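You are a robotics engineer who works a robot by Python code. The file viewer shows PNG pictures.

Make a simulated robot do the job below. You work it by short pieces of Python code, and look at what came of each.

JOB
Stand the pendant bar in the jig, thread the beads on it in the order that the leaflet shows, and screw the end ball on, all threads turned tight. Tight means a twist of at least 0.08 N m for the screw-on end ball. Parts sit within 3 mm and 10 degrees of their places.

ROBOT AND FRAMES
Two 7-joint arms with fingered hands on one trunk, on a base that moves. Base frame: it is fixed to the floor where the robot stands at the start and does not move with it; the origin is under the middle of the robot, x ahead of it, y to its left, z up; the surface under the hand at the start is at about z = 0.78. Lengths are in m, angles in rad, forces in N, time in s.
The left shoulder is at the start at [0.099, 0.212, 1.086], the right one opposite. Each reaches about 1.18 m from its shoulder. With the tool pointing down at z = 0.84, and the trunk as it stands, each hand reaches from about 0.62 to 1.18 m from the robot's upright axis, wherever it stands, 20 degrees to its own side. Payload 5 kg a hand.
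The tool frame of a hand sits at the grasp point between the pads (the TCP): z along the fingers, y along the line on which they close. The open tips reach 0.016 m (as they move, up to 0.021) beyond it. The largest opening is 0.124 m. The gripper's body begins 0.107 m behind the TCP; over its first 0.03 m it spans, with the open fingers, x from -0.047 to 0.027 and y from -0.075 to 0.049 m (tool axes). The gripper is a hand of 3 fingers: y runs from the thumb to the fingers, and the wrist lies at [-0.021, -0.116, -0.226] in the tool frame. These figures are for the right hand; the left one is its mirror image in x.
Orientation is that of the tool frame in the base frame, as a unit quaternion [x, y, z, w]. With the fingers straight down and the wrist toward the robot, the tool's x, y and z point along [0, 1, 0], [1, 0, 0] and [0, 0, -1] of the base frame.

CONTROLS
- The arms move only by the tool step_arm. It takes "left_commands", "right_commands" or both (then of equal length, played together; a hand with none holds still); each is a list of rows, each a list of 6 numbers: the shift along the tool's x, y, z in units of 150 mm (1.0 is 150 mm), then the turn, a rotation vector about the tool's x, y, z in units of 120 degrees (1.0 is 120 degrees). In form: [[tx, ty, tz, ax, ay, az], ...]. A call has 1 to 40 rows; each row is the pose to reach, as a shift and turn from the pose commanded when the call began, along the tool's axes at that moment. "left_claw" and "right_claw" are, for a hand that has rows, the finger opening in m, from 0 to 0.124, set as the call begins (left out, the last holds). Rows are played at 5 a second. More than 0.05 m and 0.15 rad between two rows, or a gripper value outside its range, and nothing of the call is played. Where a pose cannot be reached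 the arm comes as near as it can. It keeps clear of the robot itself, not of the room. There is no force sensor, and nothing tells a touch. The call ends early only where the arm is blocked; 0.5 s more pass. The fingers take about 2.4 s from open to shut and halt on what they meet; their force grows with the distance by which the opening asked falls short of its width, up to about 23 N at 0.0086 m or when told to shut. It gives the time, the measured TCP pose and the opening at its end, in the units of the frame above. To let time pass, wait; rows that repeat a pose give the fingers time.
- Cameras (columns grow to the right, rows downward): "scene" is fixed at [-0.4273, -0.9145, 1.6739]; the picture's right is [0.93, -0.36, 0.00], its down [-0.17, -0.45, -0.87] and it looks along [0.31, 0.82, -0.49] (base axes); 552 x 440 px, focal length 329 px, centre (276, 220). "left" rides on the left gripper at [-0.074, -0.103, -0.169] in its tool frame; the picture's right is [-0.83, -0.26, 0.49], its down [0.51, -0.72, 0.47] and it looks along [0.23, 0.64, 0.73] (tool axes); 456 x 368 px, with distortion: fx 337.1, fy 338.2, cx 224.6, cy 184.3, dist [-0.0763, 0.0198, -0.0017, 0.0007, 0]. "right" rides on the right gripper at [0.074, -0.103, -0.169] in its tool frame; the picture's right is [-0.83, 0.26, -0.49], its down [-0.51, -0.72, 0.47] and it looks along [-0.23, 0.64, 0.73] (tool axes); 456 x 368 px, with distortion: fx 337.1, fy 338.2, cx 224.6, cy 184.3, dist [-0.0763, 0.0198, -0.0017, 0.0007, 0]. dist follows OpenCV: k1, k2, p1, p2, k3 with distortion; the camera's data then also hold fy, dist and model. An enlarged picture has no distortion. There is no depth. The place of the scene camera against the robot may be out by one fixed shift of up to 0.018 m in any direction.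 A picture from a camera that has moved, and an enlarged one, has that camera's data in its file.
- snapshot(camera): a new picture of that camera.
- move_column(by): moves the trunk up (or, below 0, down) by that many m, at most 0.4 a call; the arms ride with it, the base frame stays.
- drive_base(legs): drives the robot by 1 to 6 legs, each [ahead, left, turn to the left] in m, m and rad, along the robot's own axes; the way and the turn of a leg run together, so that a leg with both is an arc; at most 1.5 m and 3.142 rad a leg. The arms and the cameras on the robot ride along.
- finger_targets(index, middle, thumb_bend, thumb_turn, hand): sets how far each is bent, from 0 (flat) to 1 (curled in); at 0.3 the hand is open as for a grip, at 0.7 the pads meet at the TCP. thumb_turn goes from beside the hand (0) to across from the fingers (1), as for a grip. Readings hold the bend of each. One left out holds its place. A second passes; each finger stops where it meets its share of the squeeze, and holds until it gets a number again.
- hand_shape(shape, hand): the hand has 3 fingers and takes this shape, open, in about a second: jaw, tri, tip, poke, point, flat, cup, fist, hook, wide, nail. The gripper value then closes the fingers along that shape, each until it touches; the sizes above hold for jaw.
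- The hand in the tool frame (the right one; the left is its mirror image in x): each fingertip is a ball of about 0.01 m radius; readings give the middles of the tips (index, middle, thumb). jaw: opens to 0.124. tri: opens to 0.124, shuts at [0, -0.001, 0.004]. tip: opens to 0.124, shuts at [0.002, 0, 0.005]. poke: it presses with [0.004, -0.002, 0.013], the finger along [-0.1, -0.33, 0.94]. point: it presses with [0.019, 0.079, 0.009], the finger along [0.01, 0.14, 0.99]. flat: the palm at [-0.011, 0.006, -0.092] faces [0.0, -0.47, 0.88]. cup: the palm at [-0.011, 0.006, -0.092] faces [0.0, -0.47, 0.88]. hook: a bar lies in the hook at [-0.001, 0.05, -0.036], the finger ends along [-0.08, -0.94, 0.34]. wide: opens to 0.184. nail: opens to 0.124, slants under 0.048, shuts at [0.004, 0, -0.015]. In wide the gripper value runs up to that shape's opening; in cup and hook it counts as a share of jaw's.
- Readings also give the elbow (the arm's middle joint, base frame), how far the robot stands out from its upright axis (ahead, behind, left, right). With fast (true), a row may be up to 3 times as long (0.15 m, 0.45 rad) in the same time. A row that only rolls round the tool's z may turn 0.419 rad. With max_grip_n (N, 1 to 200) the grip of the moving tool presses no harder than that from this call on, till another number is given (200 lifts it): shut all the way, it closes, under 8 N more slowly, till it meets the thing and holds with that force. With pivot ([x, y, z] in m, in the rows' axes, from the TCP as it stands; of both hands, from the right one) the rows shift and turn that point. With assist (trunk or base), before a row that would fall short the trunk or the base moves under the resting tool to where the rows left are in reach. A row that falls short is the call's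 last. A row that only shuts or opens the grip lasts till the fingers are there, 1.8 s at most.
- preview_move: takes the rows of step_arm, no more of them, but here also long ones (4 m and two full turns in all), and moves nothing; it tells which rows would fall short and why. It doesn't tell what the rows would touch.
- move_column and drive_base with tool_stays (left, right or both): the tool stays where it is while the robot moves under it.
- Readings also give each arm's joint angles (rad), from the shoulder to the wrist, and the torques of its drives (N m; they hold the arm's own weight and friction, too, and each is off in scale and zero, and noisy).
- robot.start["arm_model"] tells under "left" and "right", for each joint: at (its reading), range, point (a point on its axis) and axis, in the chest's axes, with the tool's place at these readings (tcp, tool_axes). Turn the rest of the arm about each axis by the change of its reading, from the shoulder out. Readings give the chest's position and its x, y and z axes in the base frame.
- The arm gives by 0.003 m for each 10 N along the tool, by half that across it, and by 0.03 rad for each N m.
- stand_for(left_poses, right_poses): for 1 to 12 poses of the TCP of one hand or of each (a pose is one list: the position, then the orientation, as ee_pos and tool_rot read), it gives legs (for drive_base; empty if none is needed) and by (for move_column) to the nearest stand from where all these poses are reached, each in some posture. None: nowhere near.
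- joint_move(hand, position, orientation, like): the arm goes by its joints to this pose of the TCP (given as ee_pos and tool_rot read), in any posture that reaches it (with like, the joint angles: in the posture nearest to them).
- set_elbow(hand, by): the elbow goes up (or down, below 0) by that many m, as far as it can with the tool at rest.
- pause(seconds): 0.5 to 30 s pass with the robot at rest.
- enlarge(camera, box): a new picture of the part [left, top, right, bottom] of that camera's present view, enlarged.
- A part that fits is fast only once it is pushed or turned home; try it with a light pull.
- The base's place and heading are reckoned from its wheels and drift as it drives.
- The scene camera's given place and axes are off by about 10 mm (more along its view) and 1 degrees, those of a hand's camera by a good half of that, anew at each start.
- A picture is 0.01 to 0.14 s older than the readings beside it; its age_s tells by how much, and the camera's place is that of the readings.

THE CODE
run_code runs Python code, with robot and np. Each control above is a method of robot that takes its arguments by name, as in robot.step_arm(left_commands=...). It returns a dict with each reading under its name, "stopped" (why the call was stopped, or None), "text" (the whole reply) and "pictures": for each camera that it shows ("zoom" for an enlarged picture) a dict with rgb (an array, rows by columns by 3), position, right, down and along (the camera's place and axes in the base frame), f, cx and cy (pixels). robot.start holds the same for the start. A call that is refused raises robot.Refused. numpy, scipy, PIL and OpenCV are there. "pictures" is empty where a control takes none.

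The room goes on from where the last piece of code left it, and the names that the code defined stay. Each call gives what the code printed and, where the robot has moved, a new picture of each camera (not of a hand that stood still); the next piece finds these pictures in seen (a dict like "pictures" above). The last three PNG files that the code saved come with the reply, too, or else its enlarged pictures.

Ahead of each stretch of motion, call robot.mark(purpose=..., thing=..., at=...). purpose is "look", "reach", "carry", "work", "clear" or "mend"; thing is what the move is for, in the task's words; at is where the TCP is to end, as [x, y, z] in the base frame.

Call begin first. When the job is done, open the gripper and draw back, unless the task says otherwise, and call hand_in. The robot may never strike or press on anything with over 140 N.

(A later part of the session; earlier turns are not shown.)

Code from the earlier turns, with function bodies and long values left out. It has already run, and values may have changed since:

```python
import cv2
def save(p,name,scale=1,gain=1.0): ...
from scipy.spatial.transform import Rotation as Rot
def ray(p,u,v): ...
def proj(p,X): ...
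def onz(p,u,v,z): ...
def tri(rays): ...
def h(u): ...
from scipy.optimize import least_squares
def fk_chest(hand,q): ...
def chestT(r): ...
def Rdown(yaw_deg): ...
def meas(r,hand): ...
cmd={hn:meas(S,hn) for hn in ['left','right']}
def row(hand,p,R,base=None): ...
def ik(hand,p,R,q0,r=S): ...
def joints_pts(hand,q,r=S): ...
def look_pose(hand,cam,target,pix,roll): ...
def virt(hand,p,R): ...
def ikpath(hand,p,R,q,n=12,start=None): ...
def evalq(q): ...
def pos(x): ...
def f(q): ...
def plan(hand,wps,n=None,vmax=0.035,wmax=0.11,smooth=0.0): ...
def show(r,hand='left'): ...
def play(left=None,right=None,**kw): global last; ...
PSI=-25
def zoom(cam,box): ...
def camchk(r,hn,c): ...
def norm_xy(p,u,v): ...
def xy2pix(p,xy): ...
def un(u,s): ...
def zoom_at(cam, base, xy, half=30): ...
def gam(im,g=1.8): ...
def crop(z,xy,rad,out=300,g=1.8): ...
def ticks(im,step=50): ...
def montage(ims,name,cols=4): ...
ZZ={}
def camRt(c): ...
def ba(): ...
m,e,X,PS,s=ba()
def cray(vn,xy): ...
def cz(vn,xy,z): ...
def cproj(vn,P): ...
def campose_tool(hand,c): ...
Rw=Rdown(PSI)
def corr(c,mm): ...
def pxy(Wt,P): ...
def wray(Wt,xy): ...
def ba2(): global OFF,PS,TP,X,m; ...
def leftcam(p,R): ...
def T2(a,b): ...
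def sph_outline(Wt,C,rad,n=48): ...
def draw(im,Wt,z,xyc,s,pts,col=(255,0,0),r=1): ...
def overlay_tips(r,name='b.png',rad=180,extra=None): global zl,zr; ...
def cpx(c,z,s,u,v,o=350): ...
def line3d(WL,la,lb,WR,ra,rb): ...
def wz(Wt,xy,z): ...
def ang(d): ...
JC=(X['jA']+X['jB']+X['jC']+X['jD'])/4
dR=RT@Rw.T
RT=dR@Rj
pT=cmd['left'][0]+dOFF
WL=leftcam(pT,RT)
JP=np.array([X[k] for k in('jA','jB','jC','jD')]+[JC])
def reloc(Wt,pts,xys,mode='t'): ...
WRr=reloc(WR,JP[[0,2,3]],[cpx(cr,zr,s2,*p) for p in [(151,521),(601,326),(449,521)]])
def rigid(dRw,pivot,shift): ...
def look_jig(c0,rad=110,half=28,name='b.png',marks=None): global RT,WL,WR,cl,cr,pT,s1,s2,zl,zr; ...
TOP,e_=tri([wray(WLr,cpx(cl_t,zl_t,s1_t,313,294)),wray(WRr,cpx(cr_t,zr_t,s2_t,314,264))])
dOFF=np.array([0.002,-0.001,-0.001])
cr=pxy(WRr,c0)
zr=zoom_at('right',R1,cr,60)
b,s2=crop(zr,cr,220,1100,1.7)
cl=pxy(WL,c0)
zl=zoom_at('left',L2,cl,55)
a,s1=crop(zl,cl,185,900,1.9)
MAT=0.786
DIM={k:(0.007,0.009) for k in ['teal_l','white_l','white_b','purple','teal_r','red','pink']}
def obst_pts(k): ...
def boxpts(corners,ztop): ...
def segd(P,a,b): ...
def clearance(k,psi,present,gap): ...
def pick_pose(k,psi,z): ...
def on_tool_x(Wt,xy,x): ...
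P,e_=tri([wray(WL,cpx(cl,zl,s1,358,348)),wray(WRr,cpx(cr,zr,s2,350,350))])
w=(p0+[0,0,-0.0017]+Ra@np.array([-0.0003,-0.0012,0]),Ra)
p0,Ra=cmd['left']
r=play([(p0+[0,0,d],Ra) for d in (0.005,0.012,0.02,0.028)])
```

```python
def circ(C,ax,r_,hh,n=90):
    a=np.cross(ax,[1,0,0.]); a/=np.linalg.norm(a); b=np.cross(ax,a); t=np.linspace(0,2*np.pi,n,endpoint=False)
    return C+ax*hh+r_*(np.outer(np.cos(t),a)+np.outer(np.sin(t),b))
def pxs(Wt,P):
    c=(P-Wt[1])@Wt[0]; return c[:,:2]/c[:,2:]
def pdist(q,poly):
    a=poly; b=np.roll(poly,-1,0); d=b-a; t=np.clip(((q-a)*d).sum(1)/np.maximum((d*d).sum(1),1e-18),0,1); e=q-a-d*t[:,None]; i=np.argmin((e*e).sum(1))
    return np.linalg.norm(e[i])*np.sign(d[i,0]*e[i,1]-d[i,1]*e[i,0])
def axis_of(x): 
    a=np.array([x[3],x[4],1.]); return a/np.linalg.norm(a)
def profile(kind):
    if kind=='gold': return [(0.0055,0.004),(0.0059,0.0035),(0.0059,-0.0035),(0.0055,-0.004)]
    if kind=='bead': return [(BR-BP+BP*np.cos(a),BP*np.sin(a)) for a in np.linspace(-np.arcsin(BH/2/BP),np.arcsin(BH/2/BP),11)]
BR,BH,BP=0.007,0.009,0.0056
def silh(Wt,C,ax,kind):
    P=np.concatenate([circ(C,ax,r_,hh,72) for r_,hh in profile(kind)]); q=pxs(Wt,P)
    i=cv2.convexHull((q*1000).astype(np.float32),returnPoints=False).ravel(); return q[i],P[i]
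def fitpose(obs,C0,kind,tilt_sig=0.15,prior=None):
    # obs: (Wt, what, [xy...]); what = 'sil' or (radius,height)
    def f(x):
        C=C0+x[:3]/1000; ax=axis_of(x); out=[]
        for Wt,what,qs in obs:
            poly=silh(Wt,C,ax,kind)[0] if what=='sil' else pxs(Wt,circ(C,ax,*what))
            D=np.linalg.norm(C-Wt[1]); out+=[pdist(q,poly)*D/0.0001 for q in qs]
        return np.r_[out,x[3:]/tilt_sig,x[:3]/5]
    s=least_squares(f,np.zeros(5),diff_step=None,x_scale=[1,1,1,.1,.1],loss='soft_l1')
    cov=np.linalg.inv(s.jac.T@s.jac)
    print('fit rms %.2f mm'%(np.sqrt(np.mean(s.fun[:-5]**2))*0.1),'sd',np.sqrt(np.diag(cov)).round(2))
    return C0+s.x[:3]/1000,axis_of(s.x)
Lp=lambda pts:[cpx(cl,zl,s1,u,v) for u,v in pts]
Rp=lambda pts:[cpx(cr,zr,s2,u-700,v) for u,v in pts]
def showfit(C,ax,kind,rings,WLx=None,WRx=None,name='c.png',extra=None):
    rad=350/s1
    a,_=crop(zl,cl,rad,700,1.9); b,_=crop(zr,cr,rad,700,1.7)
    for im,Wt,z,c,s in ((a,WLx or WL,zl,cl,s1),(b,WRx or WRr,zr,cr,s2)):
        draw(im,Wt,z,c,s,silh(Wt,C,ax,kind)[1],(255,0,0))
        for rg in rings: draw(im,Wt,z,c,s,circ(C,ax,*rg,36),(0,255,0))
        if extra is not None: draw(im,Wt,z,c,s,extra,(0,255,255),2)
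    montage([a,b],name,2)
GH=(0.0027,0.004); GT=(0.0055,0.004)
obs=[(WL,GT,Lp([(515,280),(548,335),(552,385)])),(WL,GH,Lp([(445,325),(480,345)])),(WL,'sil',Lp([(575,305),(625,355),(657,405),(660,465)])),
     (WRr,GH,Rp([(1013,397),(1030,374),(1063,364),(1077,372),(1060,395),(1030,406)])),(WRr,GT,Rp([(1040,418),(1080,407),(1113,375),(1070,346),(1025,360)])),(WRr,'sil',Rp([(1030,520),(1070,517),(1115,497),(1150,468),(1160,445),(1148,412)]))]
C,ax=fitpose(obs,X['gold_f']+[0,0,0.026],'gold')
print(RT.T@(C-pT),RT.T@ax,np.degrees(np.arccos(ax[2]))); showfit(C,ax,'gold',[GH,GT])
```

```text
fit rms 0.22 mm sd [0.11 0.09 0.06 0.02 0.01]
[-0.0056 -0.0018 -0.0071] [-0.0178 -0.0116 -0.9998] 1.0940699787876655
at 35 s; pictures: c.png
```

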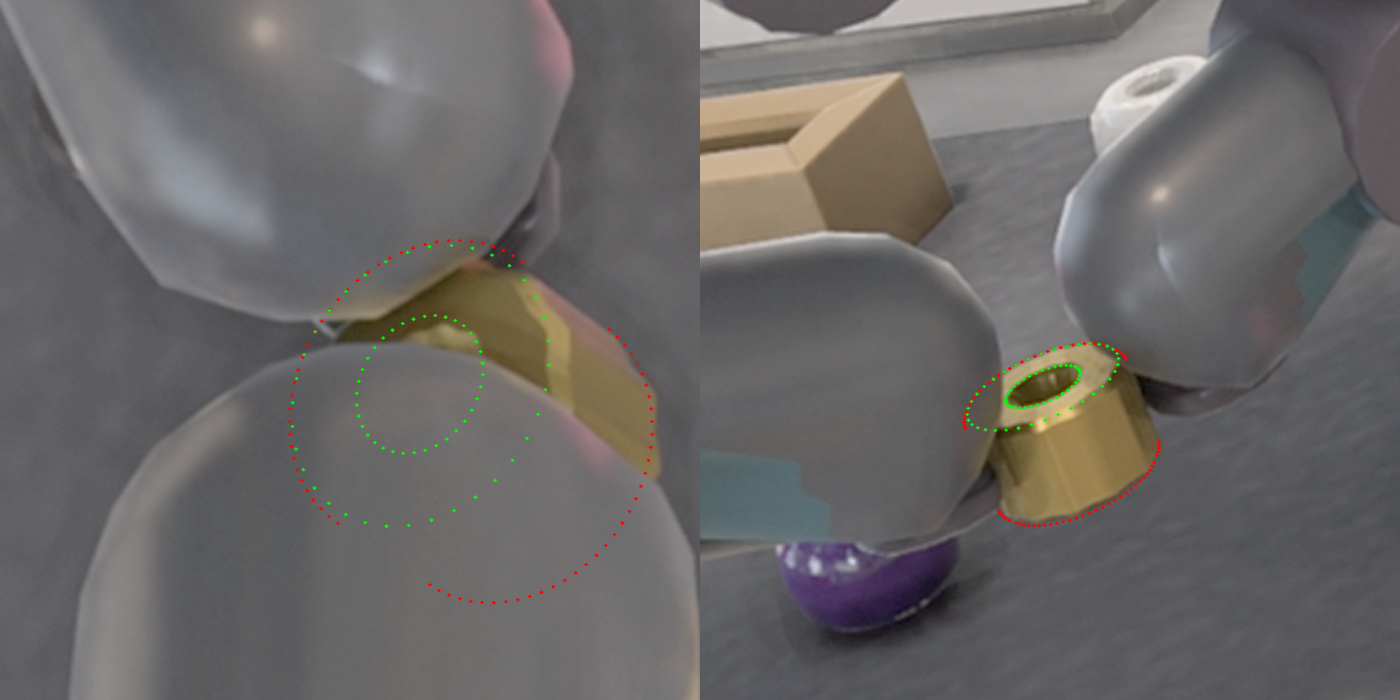

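```python
BT=RT.T@(C-pT); AT=RT.T@ax
def over_rod(BT,dz,R=None,hh=0.004):
    R=Rw if R is None else R
    return (TOP+[0,0,dz+hh]-dR@R@BT-dOFF,R)
def carry_path(w,n=None,zc=0.012):
    p0,Ra=cmd['left']; p1,R1_=w; d=(p1-p0)*[1,1,0]; L=np.linalg.norm(d)
    rv=Rot.from_matrix(R1_@Ra.T).as_rotvec(); Rm=lambda t: Rot.from_rotvec(rv*t).as_matrix()@Ra
    f1=max(0.05,(L-0.085)/L*0.7)
    a=p0+d*f1; a[2]=p1[2]-0.005
    b=p0+d*(f1+(1-f1)*0.5); b[2]=p1[2]+zc
    c=p1+[0,0,zc*0.4]-d/L*0.002
    return plan('left',[(a,Rm(0.45)),(b,Rm(0.85)),(c,R1_),(p1,R1_)],n=n)
w=over_rod(BT,0.0035)
r=play(carry_path(w,10)); print(r['left_bend'])
look_jig(TOP+[0,0,0.004],140,marks=np.array([TOP]))
```

```text
t 37.0 stopped None left pos [0.6215 0.0098 0.8892] err mm [ 1.4 -0.6 -1.2] rot err deg [ 0.04  0.16 -0.16] gap 0.0044 elbow [0.4713, 0.5099, 1.0398]
   q [2.046, 0.745, -1.328, 2.286, 1.009, -1.438, 1.073] tips [[-0.0059, 0.0109, -0.0146], [0.0133, -0.0032, -0.0692], [-0.0023, -0.0138, -0.0157]]
[0.75, 0.99, 0.5, 1.0]
at 37 s; pictures: scene, left, b.png
```

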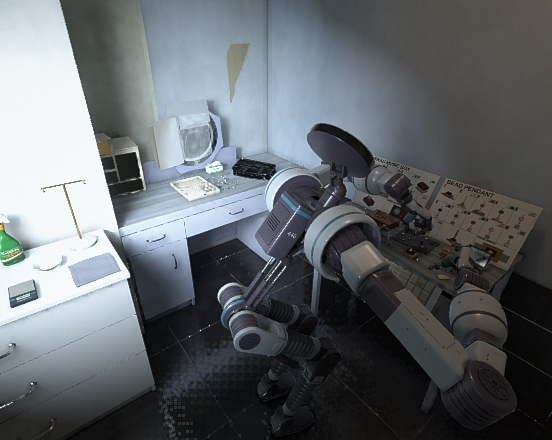

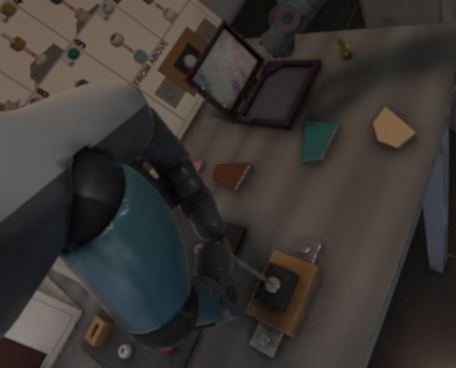

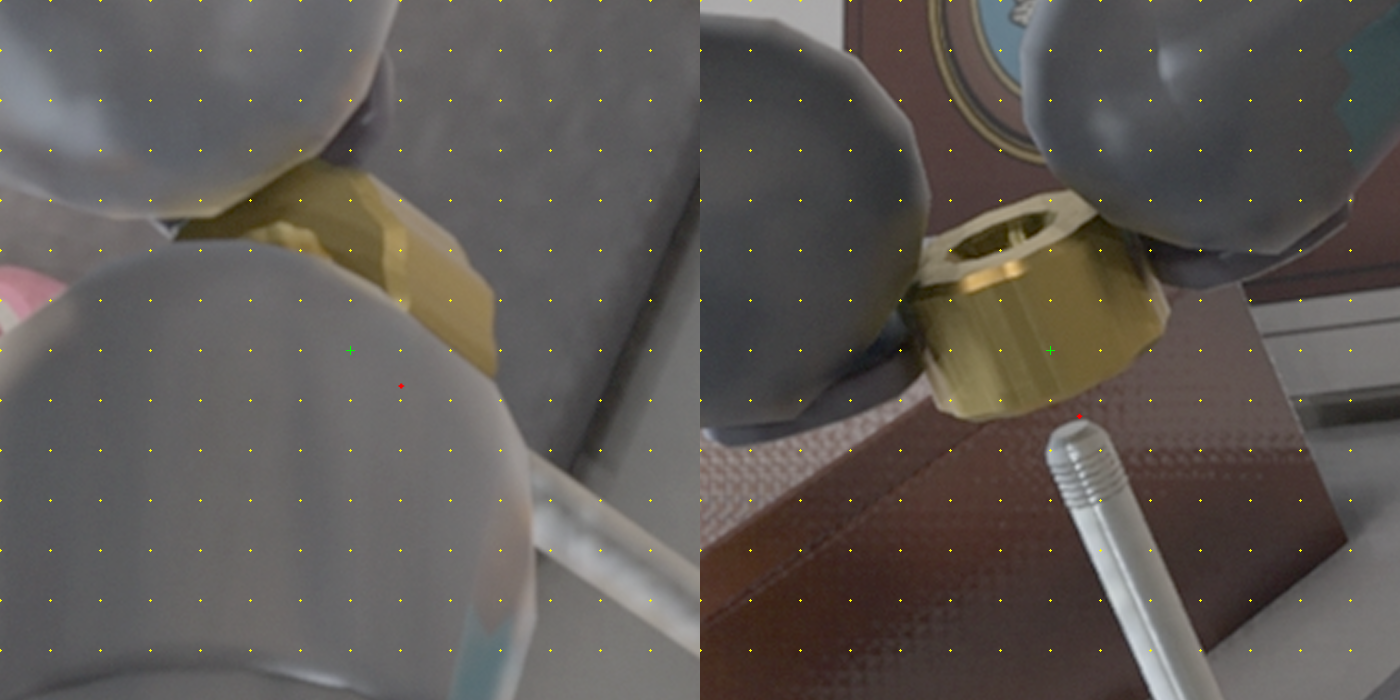

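```python
BASE=JC+[0,0,0.002]
def align(obsL,obsR,rodL,topR,C0,kind,rings,ax0=None,tilt_sig=0.15,show_=True):
    o,d=wray(WRr,Rp([topR])[0]); T=o+d*((TOP-o)@d)
    rq=Lp(rodL)
    def mk(x): return (WL[0],WL[1]+WL[0][:,:2]@x[5:7]/1000)
    a0=np.zeros(2) if ax0 is None else ax0[:2]/ax0[2]
    def f(x):
        C=C0+x[:3]/1000; ax=axis_of(x); W=mk(x); out=[]
        for Wt,ob,cv in ((W,obsL,Lp),(WRr,obsR,Rp)):
            for what,pts in ob:
                poly=silh(Wt,C,ax,kind)[0] if what=='sil' else pxs(Wt,circ(C,ax,*what))
                D=np.linalg.norm(C-Wt[1]); out+=[pdist(q,poly)*D/0.00015 for q in cv(pts)]
        a,b=pxy(W,T),pxy(W,BASE); e=(b-a)/np.linalg.norm(b-a)
        out+=[(e[0]*(q-a)[1]-e[1]*(q-a)[0])*0.22/0.00005 for q in rq]
        return np.r_[out,(x[3:5]-a0)/tilt_sig,x[:3]/5,x[5:]/1.0]
    s=least_squares(f,np.r_[0,0,0,a0,0,0],x_scale=[1,1,1,.1,.1,1,1],loss='soft_l1')
    C=C0+s.x[:3]/1000; ax=axis_of(s.x); sd=np.sqrt(np.diag(np.linalg.inv(s.jac.T@s.jac)))
    print('rms %.2f'%(np.sqrt(np.mean(s.fun[:-7]**2))*0.15),'sd',sd.round(2),'left shift',s.x[5:].round(2),'top-TOP',((T-TOP)*1000).round(2))
    hh={'gold':0.0038,'bead':BH/2}[kind]
    hb=C-ax*hh
    print('hole bottom - rod top (mm) base',((hb-T)*1000).round(2),'tool',(RT.T@(hb-T)*1000).round(2),'axis',ax.round(3),'tilt',np.degrees(np.arccos(ax[2])).round(1))
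    if show_: showfit(C,ax,kind,rings,WLx=mk(s.x),extra=np.array([T+(BASE-T)*t for t in np.linspace(0,0.4,12)]))
    return C,ax,hb,T
def profile(kind):
    if kind=='gold': return [(0.0055,0.0037),(0.0059,0.0032),(0.0059,-0.0032),(0.0055,-0.0037)]
    if kind=='bead': return [(BR-BP+BP*np.cos(a),BP*np.sin(a)) for a in np.linspace(-np.arcsin(BH/2/BP),np.arcsin(BH/2/BP),11)]
GH=(0.0025,0.0037); GT=(0.0055,0.0037)
C,ax,hb,T=align([(GT,[(345,178),(384,232),(386,285)]),(GH,[(285,222),(318,240)]),('sil',[(410,205),(462,252),(493,300),(496,365)])],
   [(GH,[(946,255),(975,228),(1020,211),(1056,217),(1025,243),(975,260)]),(GT,[(965,277),(1020,260),(1060,243),(1095,210),(1060,191),(1000,205)]),('sil',[(945,410),(975,421),(1030,413),(1090,390),(1140,357),(1169,315),(1155,280)])],
   [(540,506),(620,557),(698,608)],(1076,425),TOP+[0,0,0.0075],'gold',[GH,GT])
```

```text
rms 0.29 sd [0.15 0.14 0.09 0.02 0.02 0.23 0.16] left shift [ 0.44 -0.52] top-TOP [-0.35  0.04 -0.38]
hole bottom - rod top (mm) base [ 0.11 -0.61  3.8 ] tool [-0.51  0.35 -3.8 ] axis [-0.005 -0.016  1.   ] tilt 1.0
at 37 s; pictures: c.png
```

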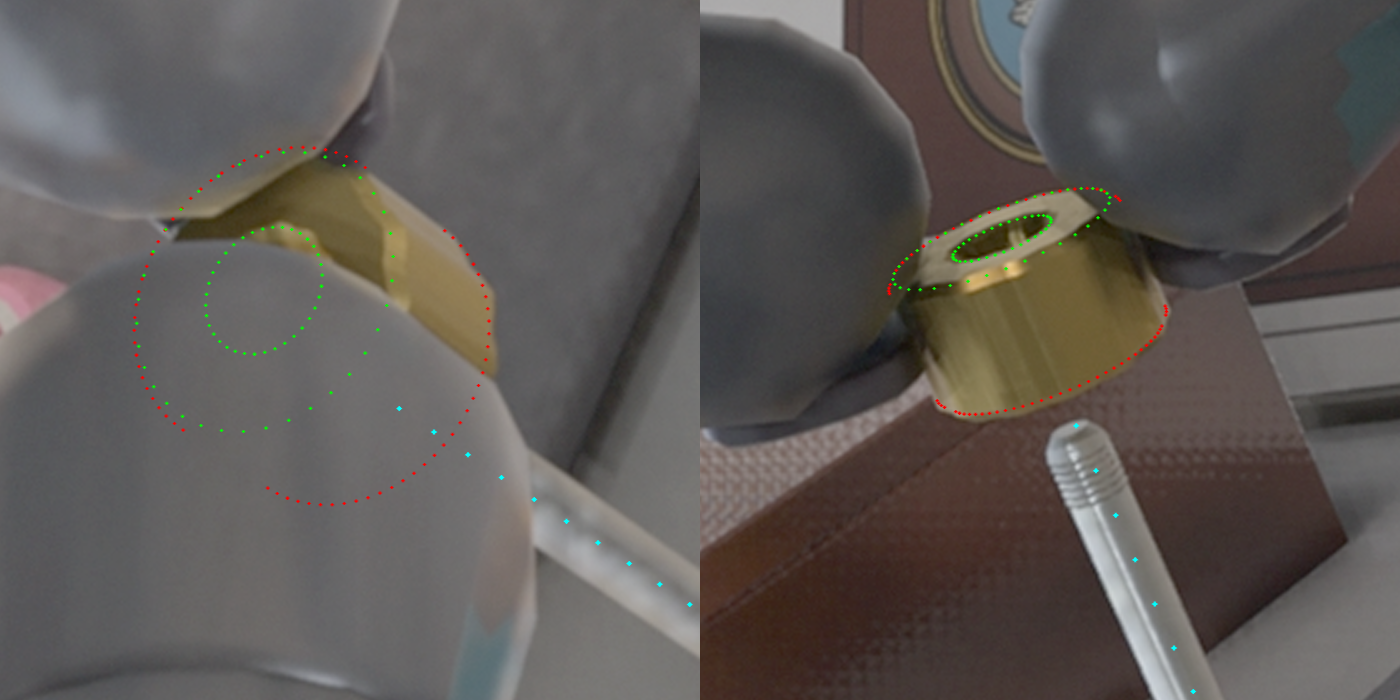

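```python
def thread(hb,T,depth,ax=None,steps=(0.0012,-0.0008,-0.003,-0.0055)):
    p0,Ra=cmd['left']; D=np.eye(3) if ax is None else Rot.from_rotvec(np.cross(ax,[0,0,1])).as_matrix()
    ws=[rigid(D,hb,T+[0,0,z]-hb) for z in list(steps)+[-depth]]
    return play(ws)
r=thread(hb,T,0.008); print(r['left_joint torques'])
look_jig(TOP+[0,0,-0.002],140,marks=np.array([TOP]))
```

```text
t 38.3 stopped None left pos [0.6212 0.0107 0.8781] err mm [ 1.2 -0.3 -0.5] rot err deg [ 0.04  0.16 -0.16] gap 0.0044 elbow [0.47, 0.5114, 1.0316]
   q [2.026, 0.75, -1.337, 2.288, 0.984, -1.428, 1.073] tips [[-0.0059, 0.0109, -0.0146], [0.0133, -0.0032, -0.0692], [-0.0023, -0.0138, -0.0157]]
[34.78, -0.77, 16.16, 2.27, -1.19, 0.93, 0.25]
at 38 s; pictures: scene, left, b.png
```

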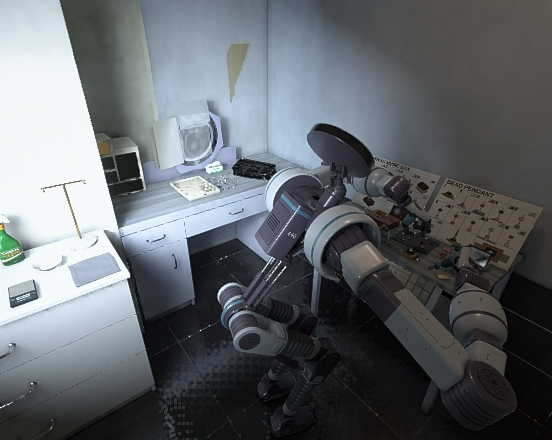

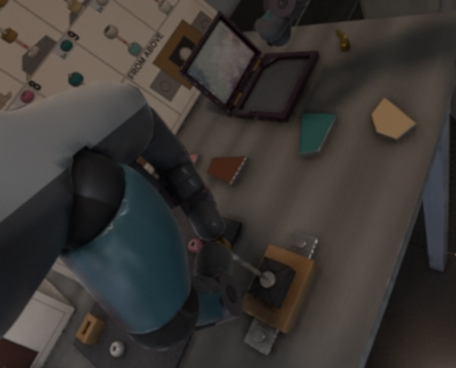

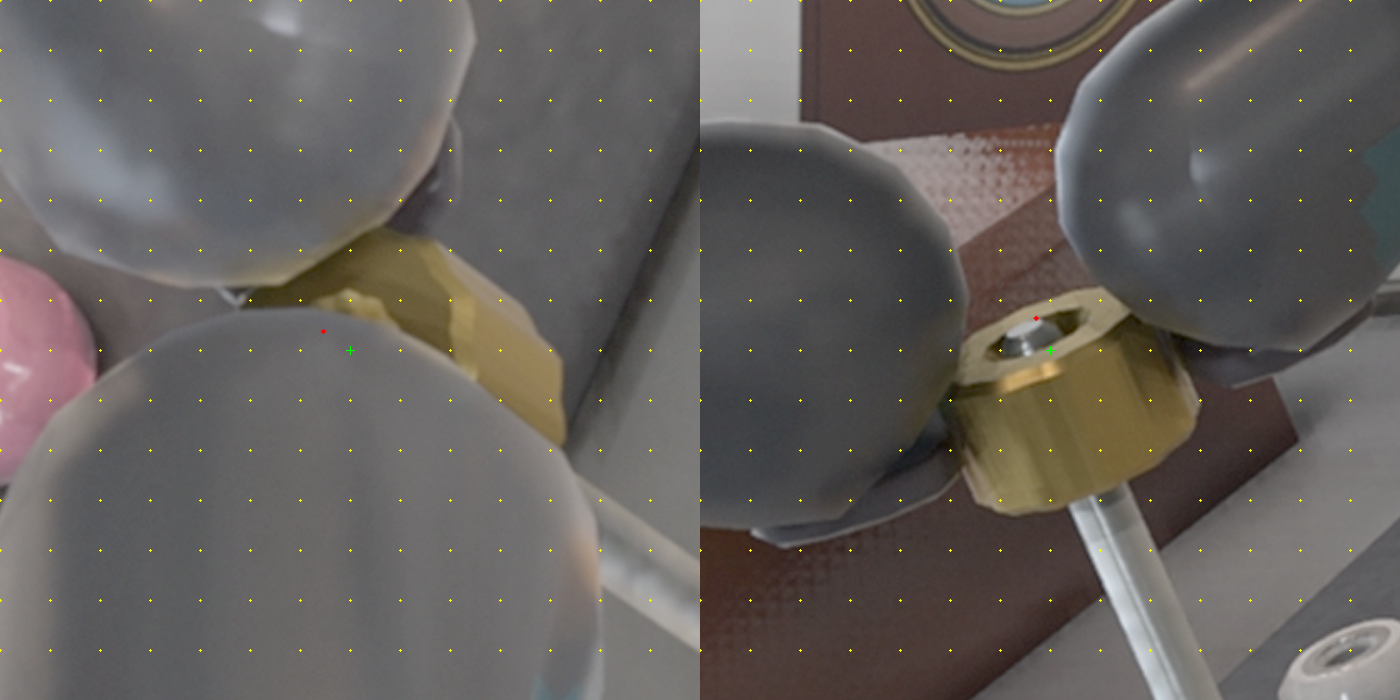

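```python
robot.mark(purpose='clear',thing='gold spacer bead (step 3)',at=[0.62,0.01,0.878])
r=play([cmd['left']],left_claw=0.022)
look_jig(JC+[0,0,0.008],150,marks=JP)
present=[k for k in DIM if k!='gold_f']
DIM['gold_r']=(0.006,0.008)
def scan(k,present,rng=range(-110,50,3)):
    v=[(clearance(k,p,present,DIM[k][0]*2+0.008),p) for p in rng]
    out=[]
    for i in range(len(v)):
        if (i==0 or v[i][0][0]>=v[i-1][0][0]) and (i==len(v)-1 or v[i][0][0]>v[i+1][0][0]): out.append((v[i][1],round(float(v[i][0][0])*1000,1),v[i][0][1]))
    print(k,out)
for k in ['teal_l','teal_r','white_l','white_b']: scan(k,present)
zb_=zoom('right',[0,200,140,345]); save(zb_,'c.png',2,1.8)
```

```text
t 39.8 stopped None left pos [0.621  0.0106 0.8782] err mm [ 1.  -0.4 -0.4] rot err deg [ 0.04  0.16 -0.16] gap 0.0218 elbow [0.466, 0.5141, 1.0285]
   q [2.026, 0.749, -1.337, 2.288, 0.984, -1.428, 1.073] tips [[-0.0048, 0.0206, -0.014], [0.0133, -0.0048, -0.057], [-0.0026, -0.0217, -0.0157]]
teal_l [(-110, 2.3, 'box'), (-83, 1.2, 'red'), (-68, 0.2, 'red'), (-59, 0.4, 'red'), (-35, -11.0, 'dome'), (-23, -11.7, 'dome'), (-11, -17.2, 'dome'), (1, -12.5, 'dome'), (13, -11.6, 'dome'), (49, 7.7, 'dome')]
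teal_r [(-101, 10.2, 'leaflet'), (-35, 4.7, 'ball'), (13, -6.9, 'gold_r'), (49, 0.5, 'gold_r')]
white_l [(-110, 5.2, 'purple'), (-41, 14.3, 'box'), (4, -5.9, 'block'), (16, -6.3, 'block'), (34, -5.6, 'block'), (49, -3.4, 'block')]
white_b [(-110, 6.9, 'block'), (-56, -9.2, 'block'), (-8, 1.4, 'block'), (49, 5.9, 'leaflet')]
at 40 s; pictures: scene, left, b.png, c.png
```

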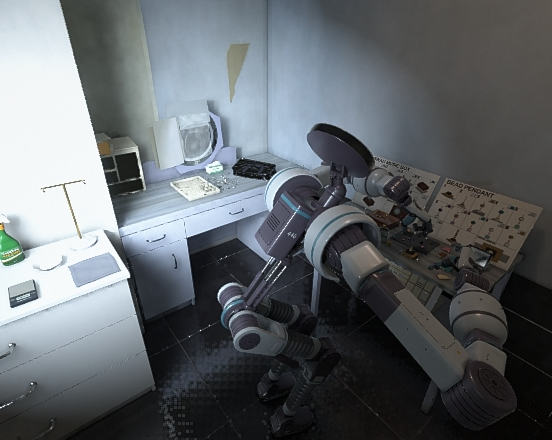

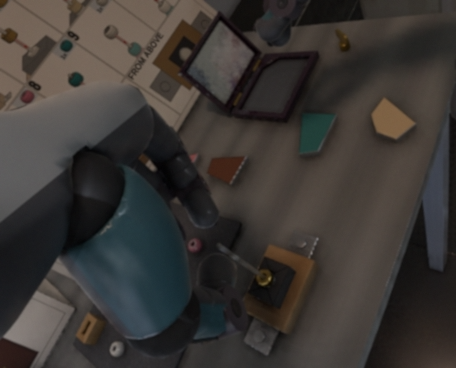

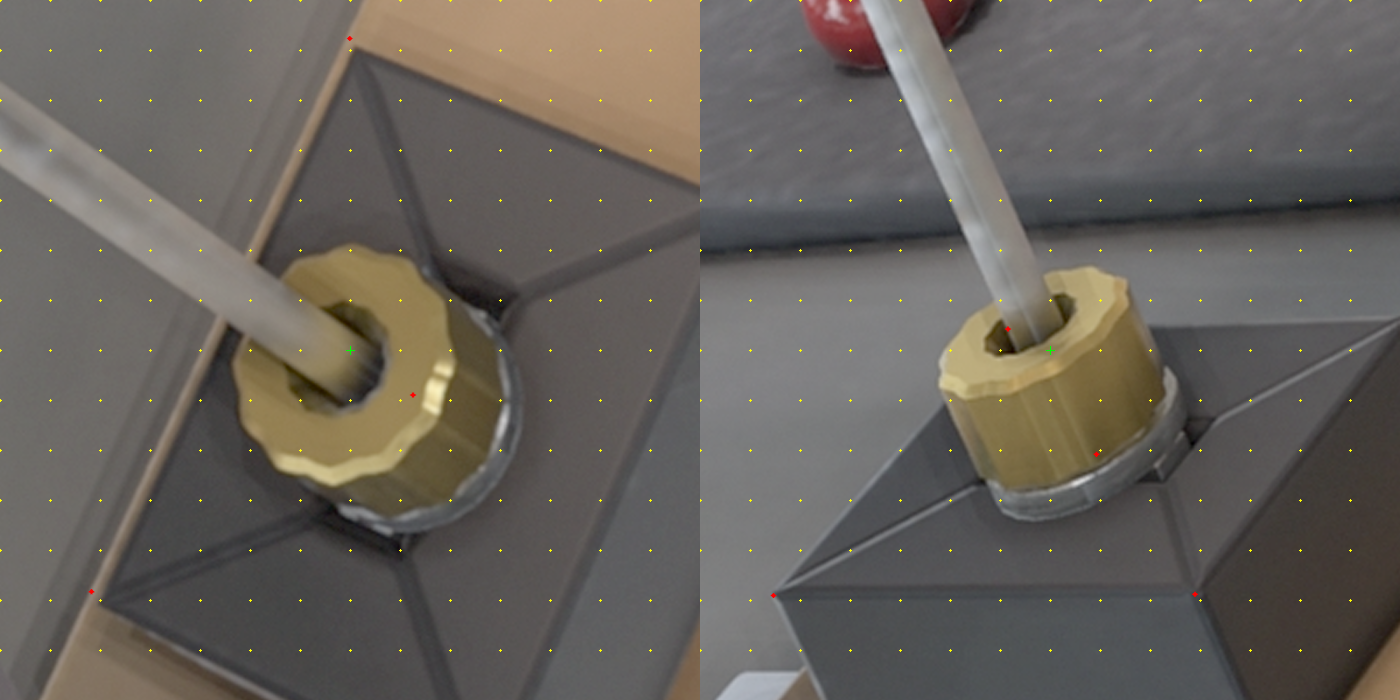

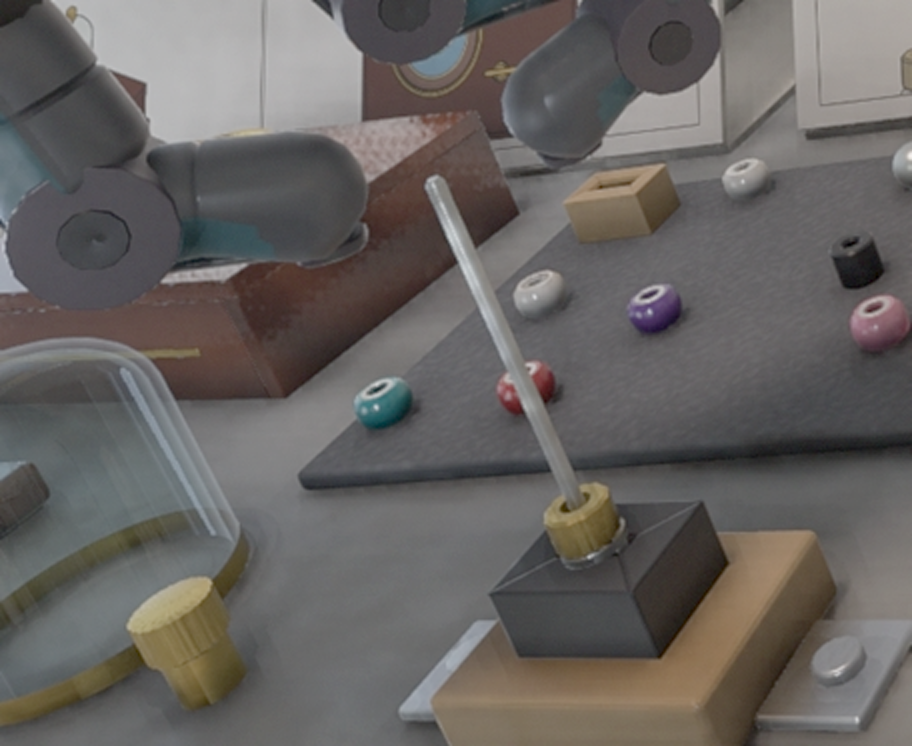

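```python
PIN=np.array([-0.004,-0.0008,0])
def reach_path(w,n=None,rise=0.02):
    p0,Ra=cmd['left']; p1,R1_=w; d=(p1-p0)*[1,1,0]; L=np.linalg.norm(d)
    rv=Rot.from_matrix(R1_@Ra.T).as_rotvec(); Rm=lambda t: Rot.from_rotvec(rv*t).as_matrix()@Ra
    a=p0+[0,0,rise]+d/L*0.003
    f=min(0.085/L,0.75)
    b=p0+d*f; b[2]=p0[2]+rise
    c=p1+[0,0,0.04]-d/L*0.003
    return plan('left',[(a,Rm(0.03)),(b,Rm(f)),(c,R1_),(p1,R1_)],n=n)
def reach(k,psi,thing,gap=0.022,z=0.783):
    w=pick_pose(k,psi,z)
    robot.mark(purpose='reach',thing=thing,at=list(map(float,w[0])))
    path=reach_path(w)
    pv=robot.preview_move(left_commands=[row('left',*x) for x in path])
    if 'every row is in reach' not in pv['text']: print(pv['text']); return
    print('rows',len(path))
    r=play(path) if gap is None else play(path,left_claw=gap)
    look_jig(X[k]+[0,0,0.003],140)
    return r
r=reach('teal_r',-35,'teal bead (step 4)',gap=None)
```

```text
rows 13
t 43.0 stopped None left pos [0.8067 0.0472 0.7843] err mm [1.4 0.1 0.3] rot err deg [ 0.21 -0.15  0.03] gap 0.0225 elbow [0.4743, 0.4953, 0.9878]
   q [1.922, 0.705, -1.363, 1.782, 1.066, -1.059, 0.508] tips [[-0.0048, 0.0206, -0.014], [0.0133, -0.0048, -0.057], [-0.0026, -0.0217, -0.0157]]
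at 43 s; pictures: scene, left, b.png
```

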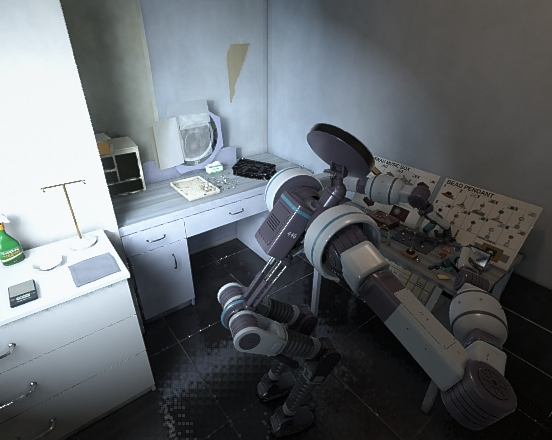

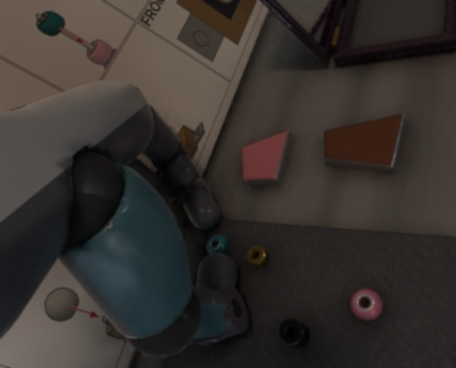

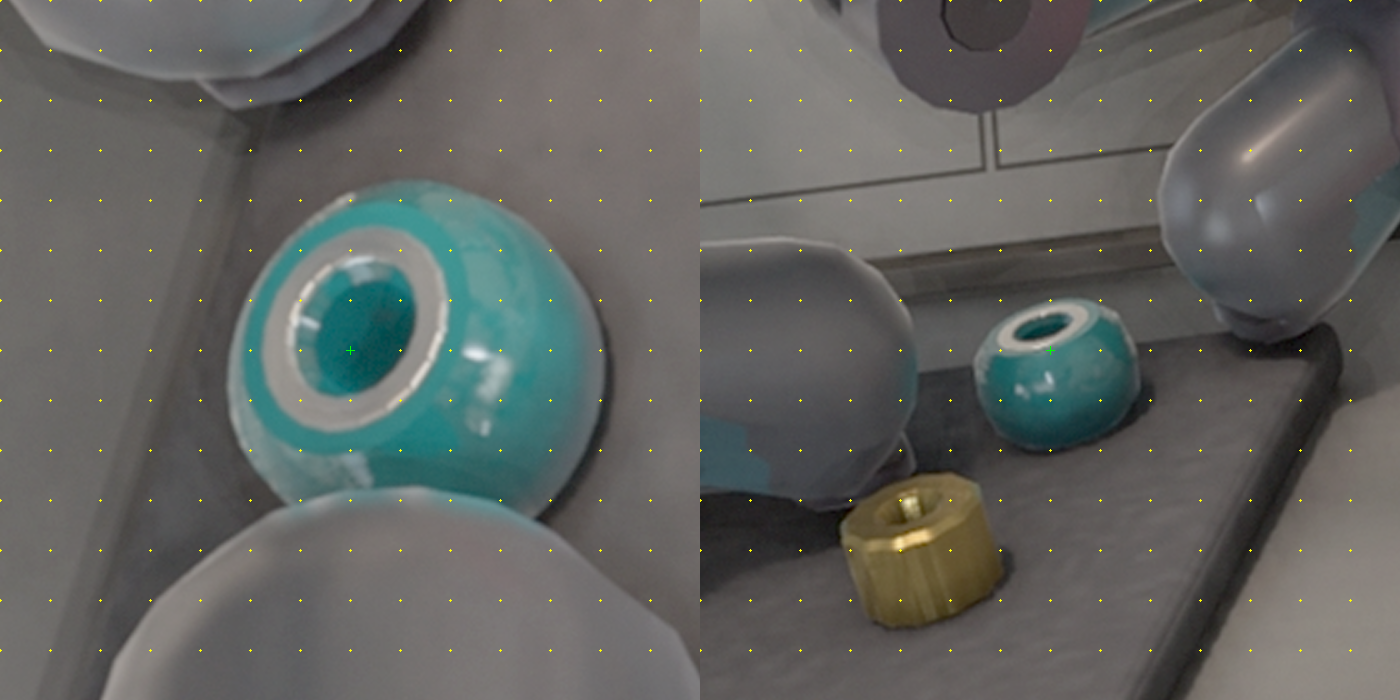

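```python
obs=[(WL,'ring',Lp([(263,350),(290,275),(378,226),(430,250),(447,305),(410,392),(335,432),(285,412)])),
     (WL,'sil',Lp([(228,380),(255,280),(340,200),(415,180),(510,215),(580,285),(606,370),(585,460),(545,510),(250,455)])),
     (WRr,'ring',Rp([(997,340),(1025,315),(1070,303),(1090,313),(1060,342),(1015,351)])),
     (WRr,'sil',Rp([(975,378),(990,335),(1078,298),(1125,320),(1139,365),(1118,418),(1080,443),(1040,451),(998,432)]))]
def f(x):
    global BR,BH,BP
    BR,BH,BP=x[3:6]/1000; BP=max(BP,BH/2+1e-5); C=X['teal_r']+x[:3]/1000; ax=np.array([0,0,1.]); out=[]
    for Wt,what,qs in obs:
        poly=silh(Wt,C,ax,'bead')[0] if what=='sil' else pxs(Wt,circ(C,ax,x[6]/1000,BH/2))
        out+=[pdist(q,poly)*np.linalg.norm(C-Wt[1])/0.0001 for q in qs]
    return np.array(out)
s=least_squares(f,[0,0,0,7,9,5.6,3.9]); f(s.x); print(s.x,np.sqrt(np.mean(s.fun**2))*0.1)
RING=(s.x[6]/1000,BH/2)
Cb=X['teal_r']+s.x[:3]/1000; print(RT.T@(Cb-pT))
def grip_and_lift(k,hole_px,dz=-0.0019,lift=0.028,force=5):
    # bead's top centre in the left picture, at its known height -> its place in the pinch
    ztop=MAT+DIM[k][1]
    P=wz(WL,Lp([hole_px])[0],ztop); e=RT.T@(P-pT)-PIN; e[2]=0
    print('offset in pinch mm',(e*1000).round(2))
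    p0,Ra=cmd['left']; w=(p0+[0,0,dz]+Ra@e,Ra)
    play([w,w],left_claw=0.0,max_grip_n=force)
    return w
print(RT.T@(wz(WL,Lp([(355,328)])[0],MAT+BH)-pT))
```

```text
[-1.3778 -0.8529  1.1305  7.1516  9.0911  5.7112  4.0661] 0.3100731921889941
[-0.0055 -0.0014 -0.0085]
[-0.0052 -0.0012 -0.0121]
at 43 s; pictures: none, as the robot has not moved
```

```python
BR,BH,BP=0.0071,0.009,0.0057; RING=(0.00405,BH/2)
w=grip_and_lift('teal_r',(355,328))
look_jig(X['teal_r']+[0,0,0.003],140)
```

```text
offset in pinch mm [-1.15 -0.37  0.  ]
t 43.9 stopped None left pos [0.8051 0.0456 0.7815] err mm [ 0.8 -0.8 -0.6] rot err deg [ 0.21 -0.15  0.03] gap 0.0085 elbow [0.4701, 0.4958, 0.9836]
   q [1.918, 0.705, -1.365, 1.785, 1.061, -1.058, 0.511] tips [[-0.0059, 0.0132, -0.0141], [0.0133, -0.0048, -0.057], [-0.0026, -0.0154, -0.0161]]
at 44 s; pictures: scene, left, b.png
```

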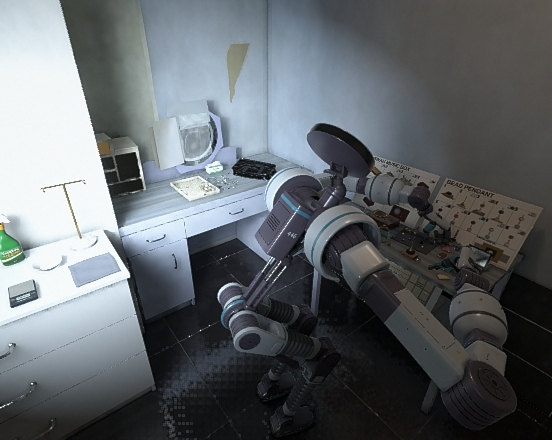

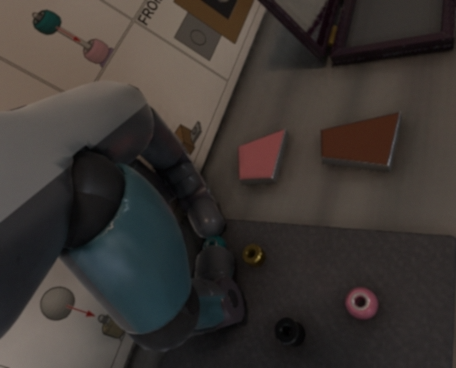

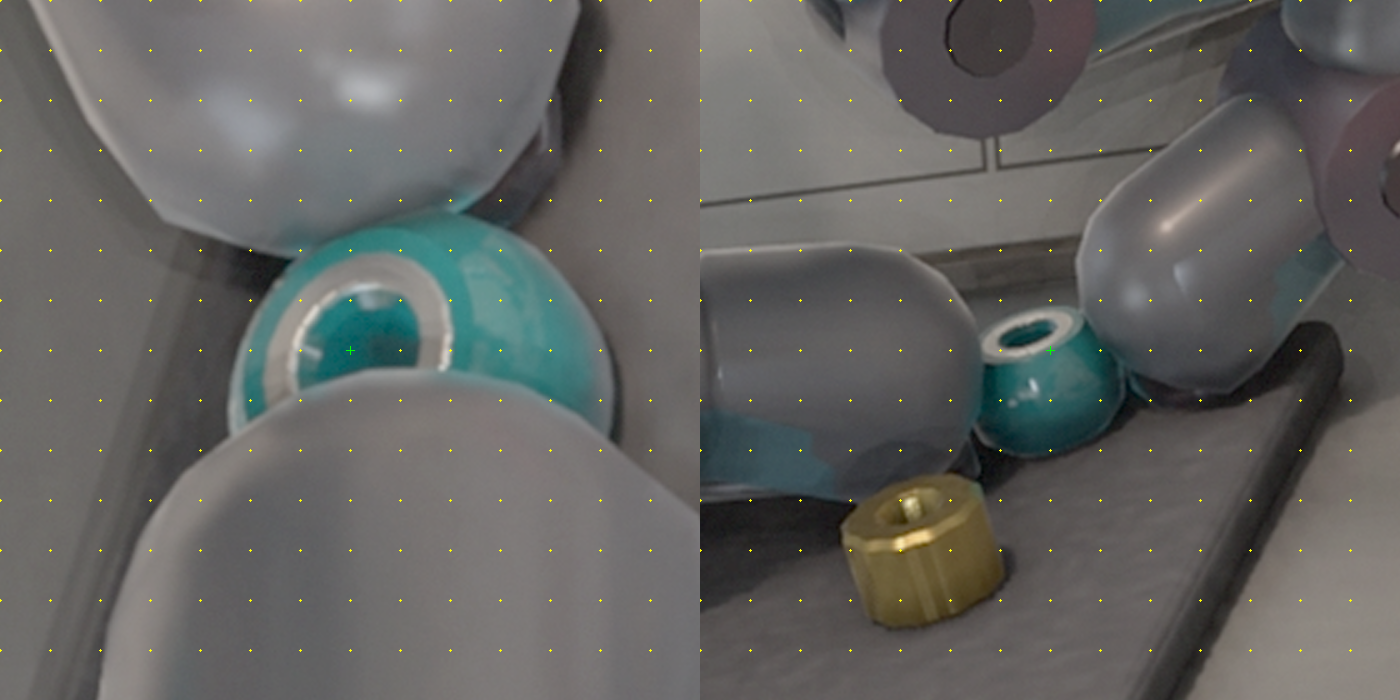

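```python
robot.mark(purpose='carry',thing='teal bead (step 4)',at=[0.62,0.01,0.878])
p0,Ra=cmd['left']
r=play([(p0+[0,0,d],Ra) for d in (0.004,0.011,0.019,0.027)]); print(r['left_bend'])
look_jig(X['teal_r']+[0,0,0.03],140)
```

```text
t 45.1 stopped None left pos [0.8064 0.0476 0.8089] err mm [ 2.1  1.2 -0.2] rot err deg [ 0.16 -0.3   0.03] gap 0.0061 elbow [0.4754, 0.4957, 1.0011]
   q [1.958, 0.709, -1.36, 1.796, 1.098, -1.084, 0.51] tips [[-0.0059, 0.0121, -0.0144], [0.0129, -0.0038, -0.0651], [-0.0035, -0.0159, -0.0166]]
[0.74, 0.97, 0.5, 1.0]
at 45 s; pictures: scene, left, b.png
```

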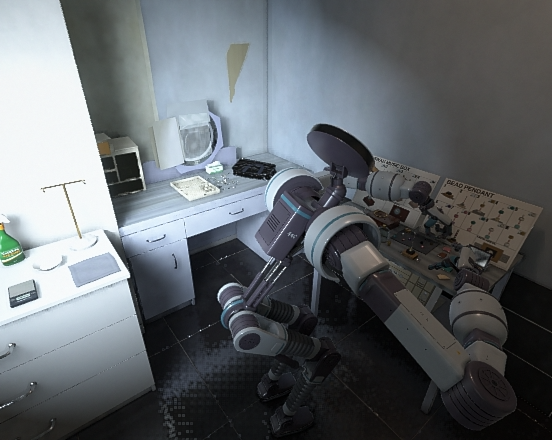

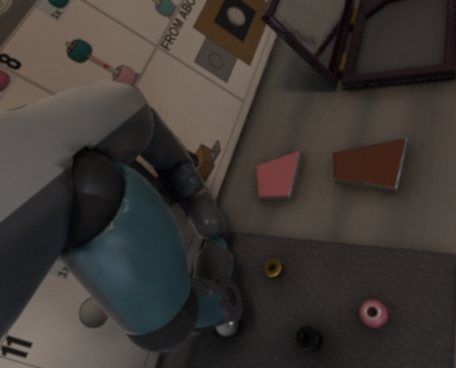

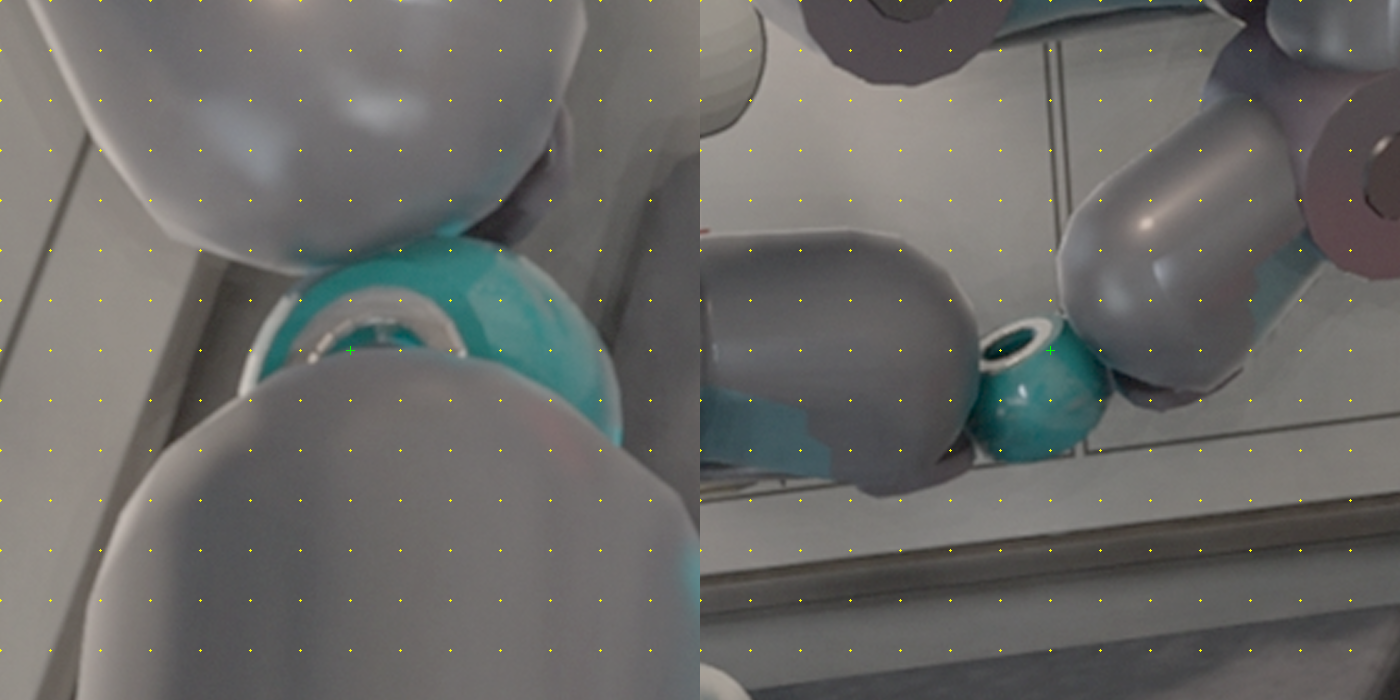

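```python
def fitfree(obsL,obsR,C0,kind,rings,ax0=None,tilt_sig=0.3):
    # bead pose in the tool frame; the left camera may shift along the epipolar misfit only
    def mk(x): return (WL[0],WL[1]+x[5:8]/1000)
    def f(x):
        C=C0+x[:3]/1000; ax=axis_of(x); W=mk(x); out=[]
        for Wt,ob,cv in ((W,obsL,Lp),(WRr,obsR,Rp)):
            for what,pts in ob:
                poly=silh(Wt,C,ax,kind)[0] if what=='sil' else pxs(Wt,circ(C,ax,*what))
                D=np.linalg.norm(C-Wt[1]); out+=[pdist(q,poly)*D/0.00015 for q in cv(pts)]
        return np.r_[out,x[3:5]/tilt_sig,x[:3]/5,x[5:]/0.7]
    s=least_squares(f,np.zeros(8),x_scale=[1,1,1,.1,.1,1,1,1],loss='soft_l1')
    C=C0+s.x[:3]/1000; ax=axis_of(s.x); sd=np.sqrt(np.diag(np.linalg.inv(s.jac.T@s.jac)))
    BT=RT.T@(C-pT-s.x[5:]/1000); AT=RT.T@ax
    print('rms %.2f'%(np.sqrt(np.mean(s.fun[:-8]**2))*0.15),'sd',sd.round(2),'shift',s.x[5:].round(2),'BT',BT,'AT',AT,'tilt',np.degrees(np.arccos(ax[2])).round(1))
    showfit(C,ax,kind,rings,WLx=mk(s.x)); return BT,AT
BT,AT=fitfree([(RING,[(287,355),(320,312),(380,285),(435,303),(466,350)]),('sil',[(239,395),(260,330),(290,295),(480,238),(545,270),(595,335),(622,420)])],
  [(RING,[(980,365),(995,340),(1020,322),(1045,317),(1052,330),(1030,358),(995,373)]),('sil',[(975,435),(1000,457),(1040,461),(1085,440),(1108,395),(1060,315)])],X['teal_r']+[0,0,0.025],'bead',[RING])
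```

```text
rms 0.27 sd [0.71 0.64 0.36 0.03 0.03 0.66 0.66 0.67] shift [0.69 0.1  0.24] BT [-0.0038 -0.003  -0.0095] AT [-0.017  -0.18   -0.9835] tilt 10.4
at 45 s; pictures: c.png
```

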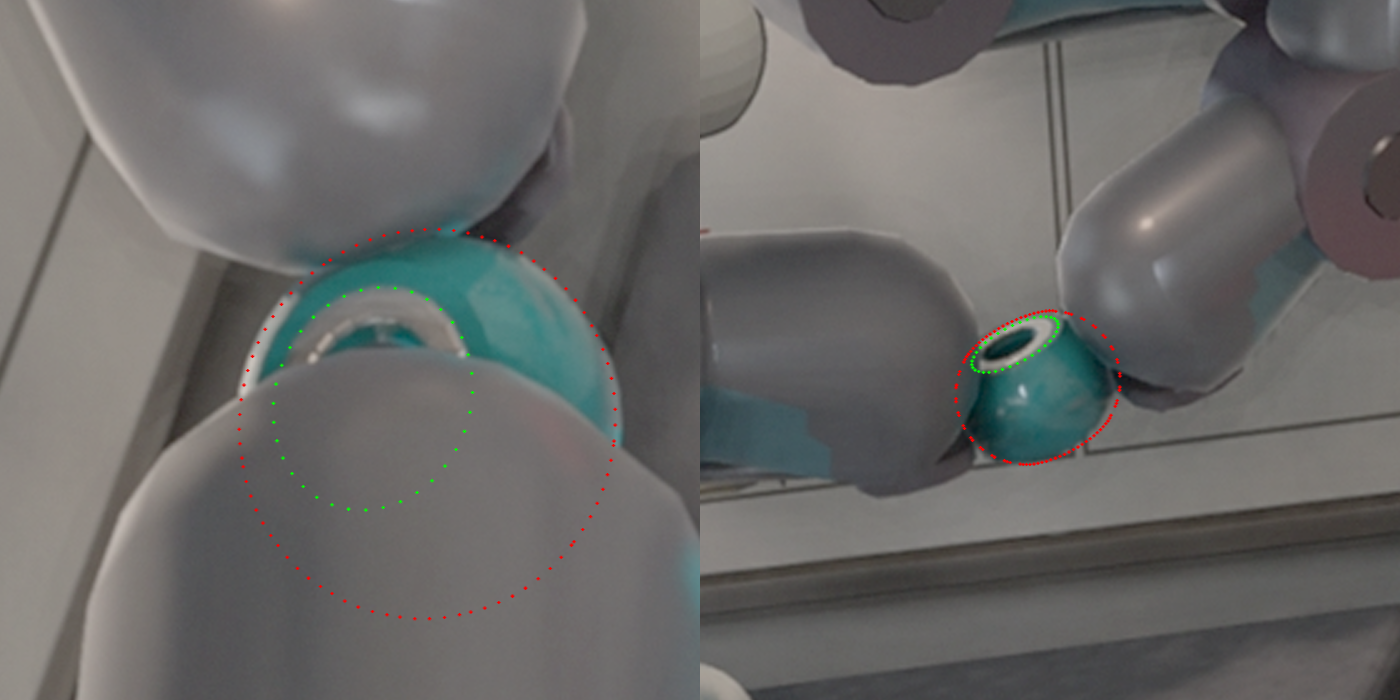

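```python
bbL={'teal_l':(230,231),'white_l':(200,203),'white_b':(173,174),'purple':(200,192),'teal_r':(162,158),'red':(223,209),'pink':(202,182)}
bbR={'teal_l':(137,127),'white_l':(131,116),'white_b':(119,107),'purple':(131,122),'teal_r':(122,114),'red':(138,129),'pink':(147,140)}
for vn,bb in (('L1',bbL),('R1',bbR)):
    for k,(w_,h_) in bb.items():
        q=silh(PS[vn],X[k],np.array([0,0,1.]),'bead')[0]*ZZ[vn,k]['f']*2
        print(vn,k,(np.array([w_,h_])/np.ptp(q,axis=0)).round(3))
for vn,k,wh in (('L1','gold_f',(186,177)),('L1','gold_r',(155,157)),('R1','gold_f',(137,133)),('R1','gold_r',(119,113))):
    q=silh(PS[vn],X[k],np.array([0,0,1.]),'gold')[0]*ZZ[vn,k]['f']*2; print(vn,k,(np.array(wh)/np.ptp(q,axis=0)).round(3))
for vn,wh in (('L1',(166,161)),('R1',(119,120)),('L2',(198,195))):
    q=pxs(PS[vn],sph_outline(PS[vn],X['ball'],0.006))*ZZ[vn,'ball']['f']*2; print(vn,'ball',(np.array(wh)/np.ptp(q,axis=0)*12).round(2))
```

```text
L1 teal_l [0.989 0.986]
L1 white_l [1.    0.998]
L1 white_b [1.017 1.023]
L1 purple [0.98  1.005]
L1 teal_r [0.996 1.04 ]
L1 red [0.988 0.996]
L1 pink [0.983 1.043]
R1 teal_l [0.968 1.028]
R1 white_l [1.021 1.03 ]
R1 white_b [1.02  1.037]
R1 purple [0.983 1.016]
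R1 teal_r [0.993 1.026]
R1 red [0.974 1.015]
R1 pink [1.006 1.026]
L1 gold_f [1.011 1.004]
L1 gold_r [0.985 1.022]
R1 gold_f [1.002 1.034]
R1 gold_r [0.997 1.028]
L1 ball [13.98 14.11]
R1 ball [13.96 14.1 ]
L2 ball [13.95 14.13]
at 45 s; pictures: none, as the robot has not moved
```

```python
BR,BH,BP=0.007,0.0093,0.0058; RING=(0.004,BH/2)
for k in ['teal_l','white_l','white_b','purple','teal_r','red','pink']: DIM[k]=(0.007,0.0093)
DIM['ball']=(0.007,0.0128)
def upright(AT,psi=PSI):
    R=Rdown(psi); a=dR@R@AT; c=np.cross(a,[0,0,1]); s_=np.linalg.norm(c)
    return Rot.from_rotvec(c/max(s_,1e-9)*np.arcsin(s_)).as_matrix()@R
w=over_rod(BT,0.004,upright(AT),BH/2)
path=carry_path(w); print(len(path))
r=play(path); print(r['left_bend'])
look_jig(TOP+[0,0,0.004],140,marks=np.array([TOP]))
```

```text
11
t 47.5 stopped None left pos [0.6175 0.009  0.8881] err mm [-1.3  0.1 -0.7] rot err deg [-0.01 -0.11  0.08] gap 0.0043 elbow [0.4863, 0.4861, 1.0504]
   q [2.091, 0.695, -1.339, 2.183, 1.199, -1.497, 1.03] tips [[-0.0064, 0.0114, -0.0136], [0.0132, -0.0042, -0.0665], [-0.0026, -0.0162, -0.0161]]
[0.74, 0.98, 0.5, 1.0]
at 48 s; pictures: scene, left, b.png
```

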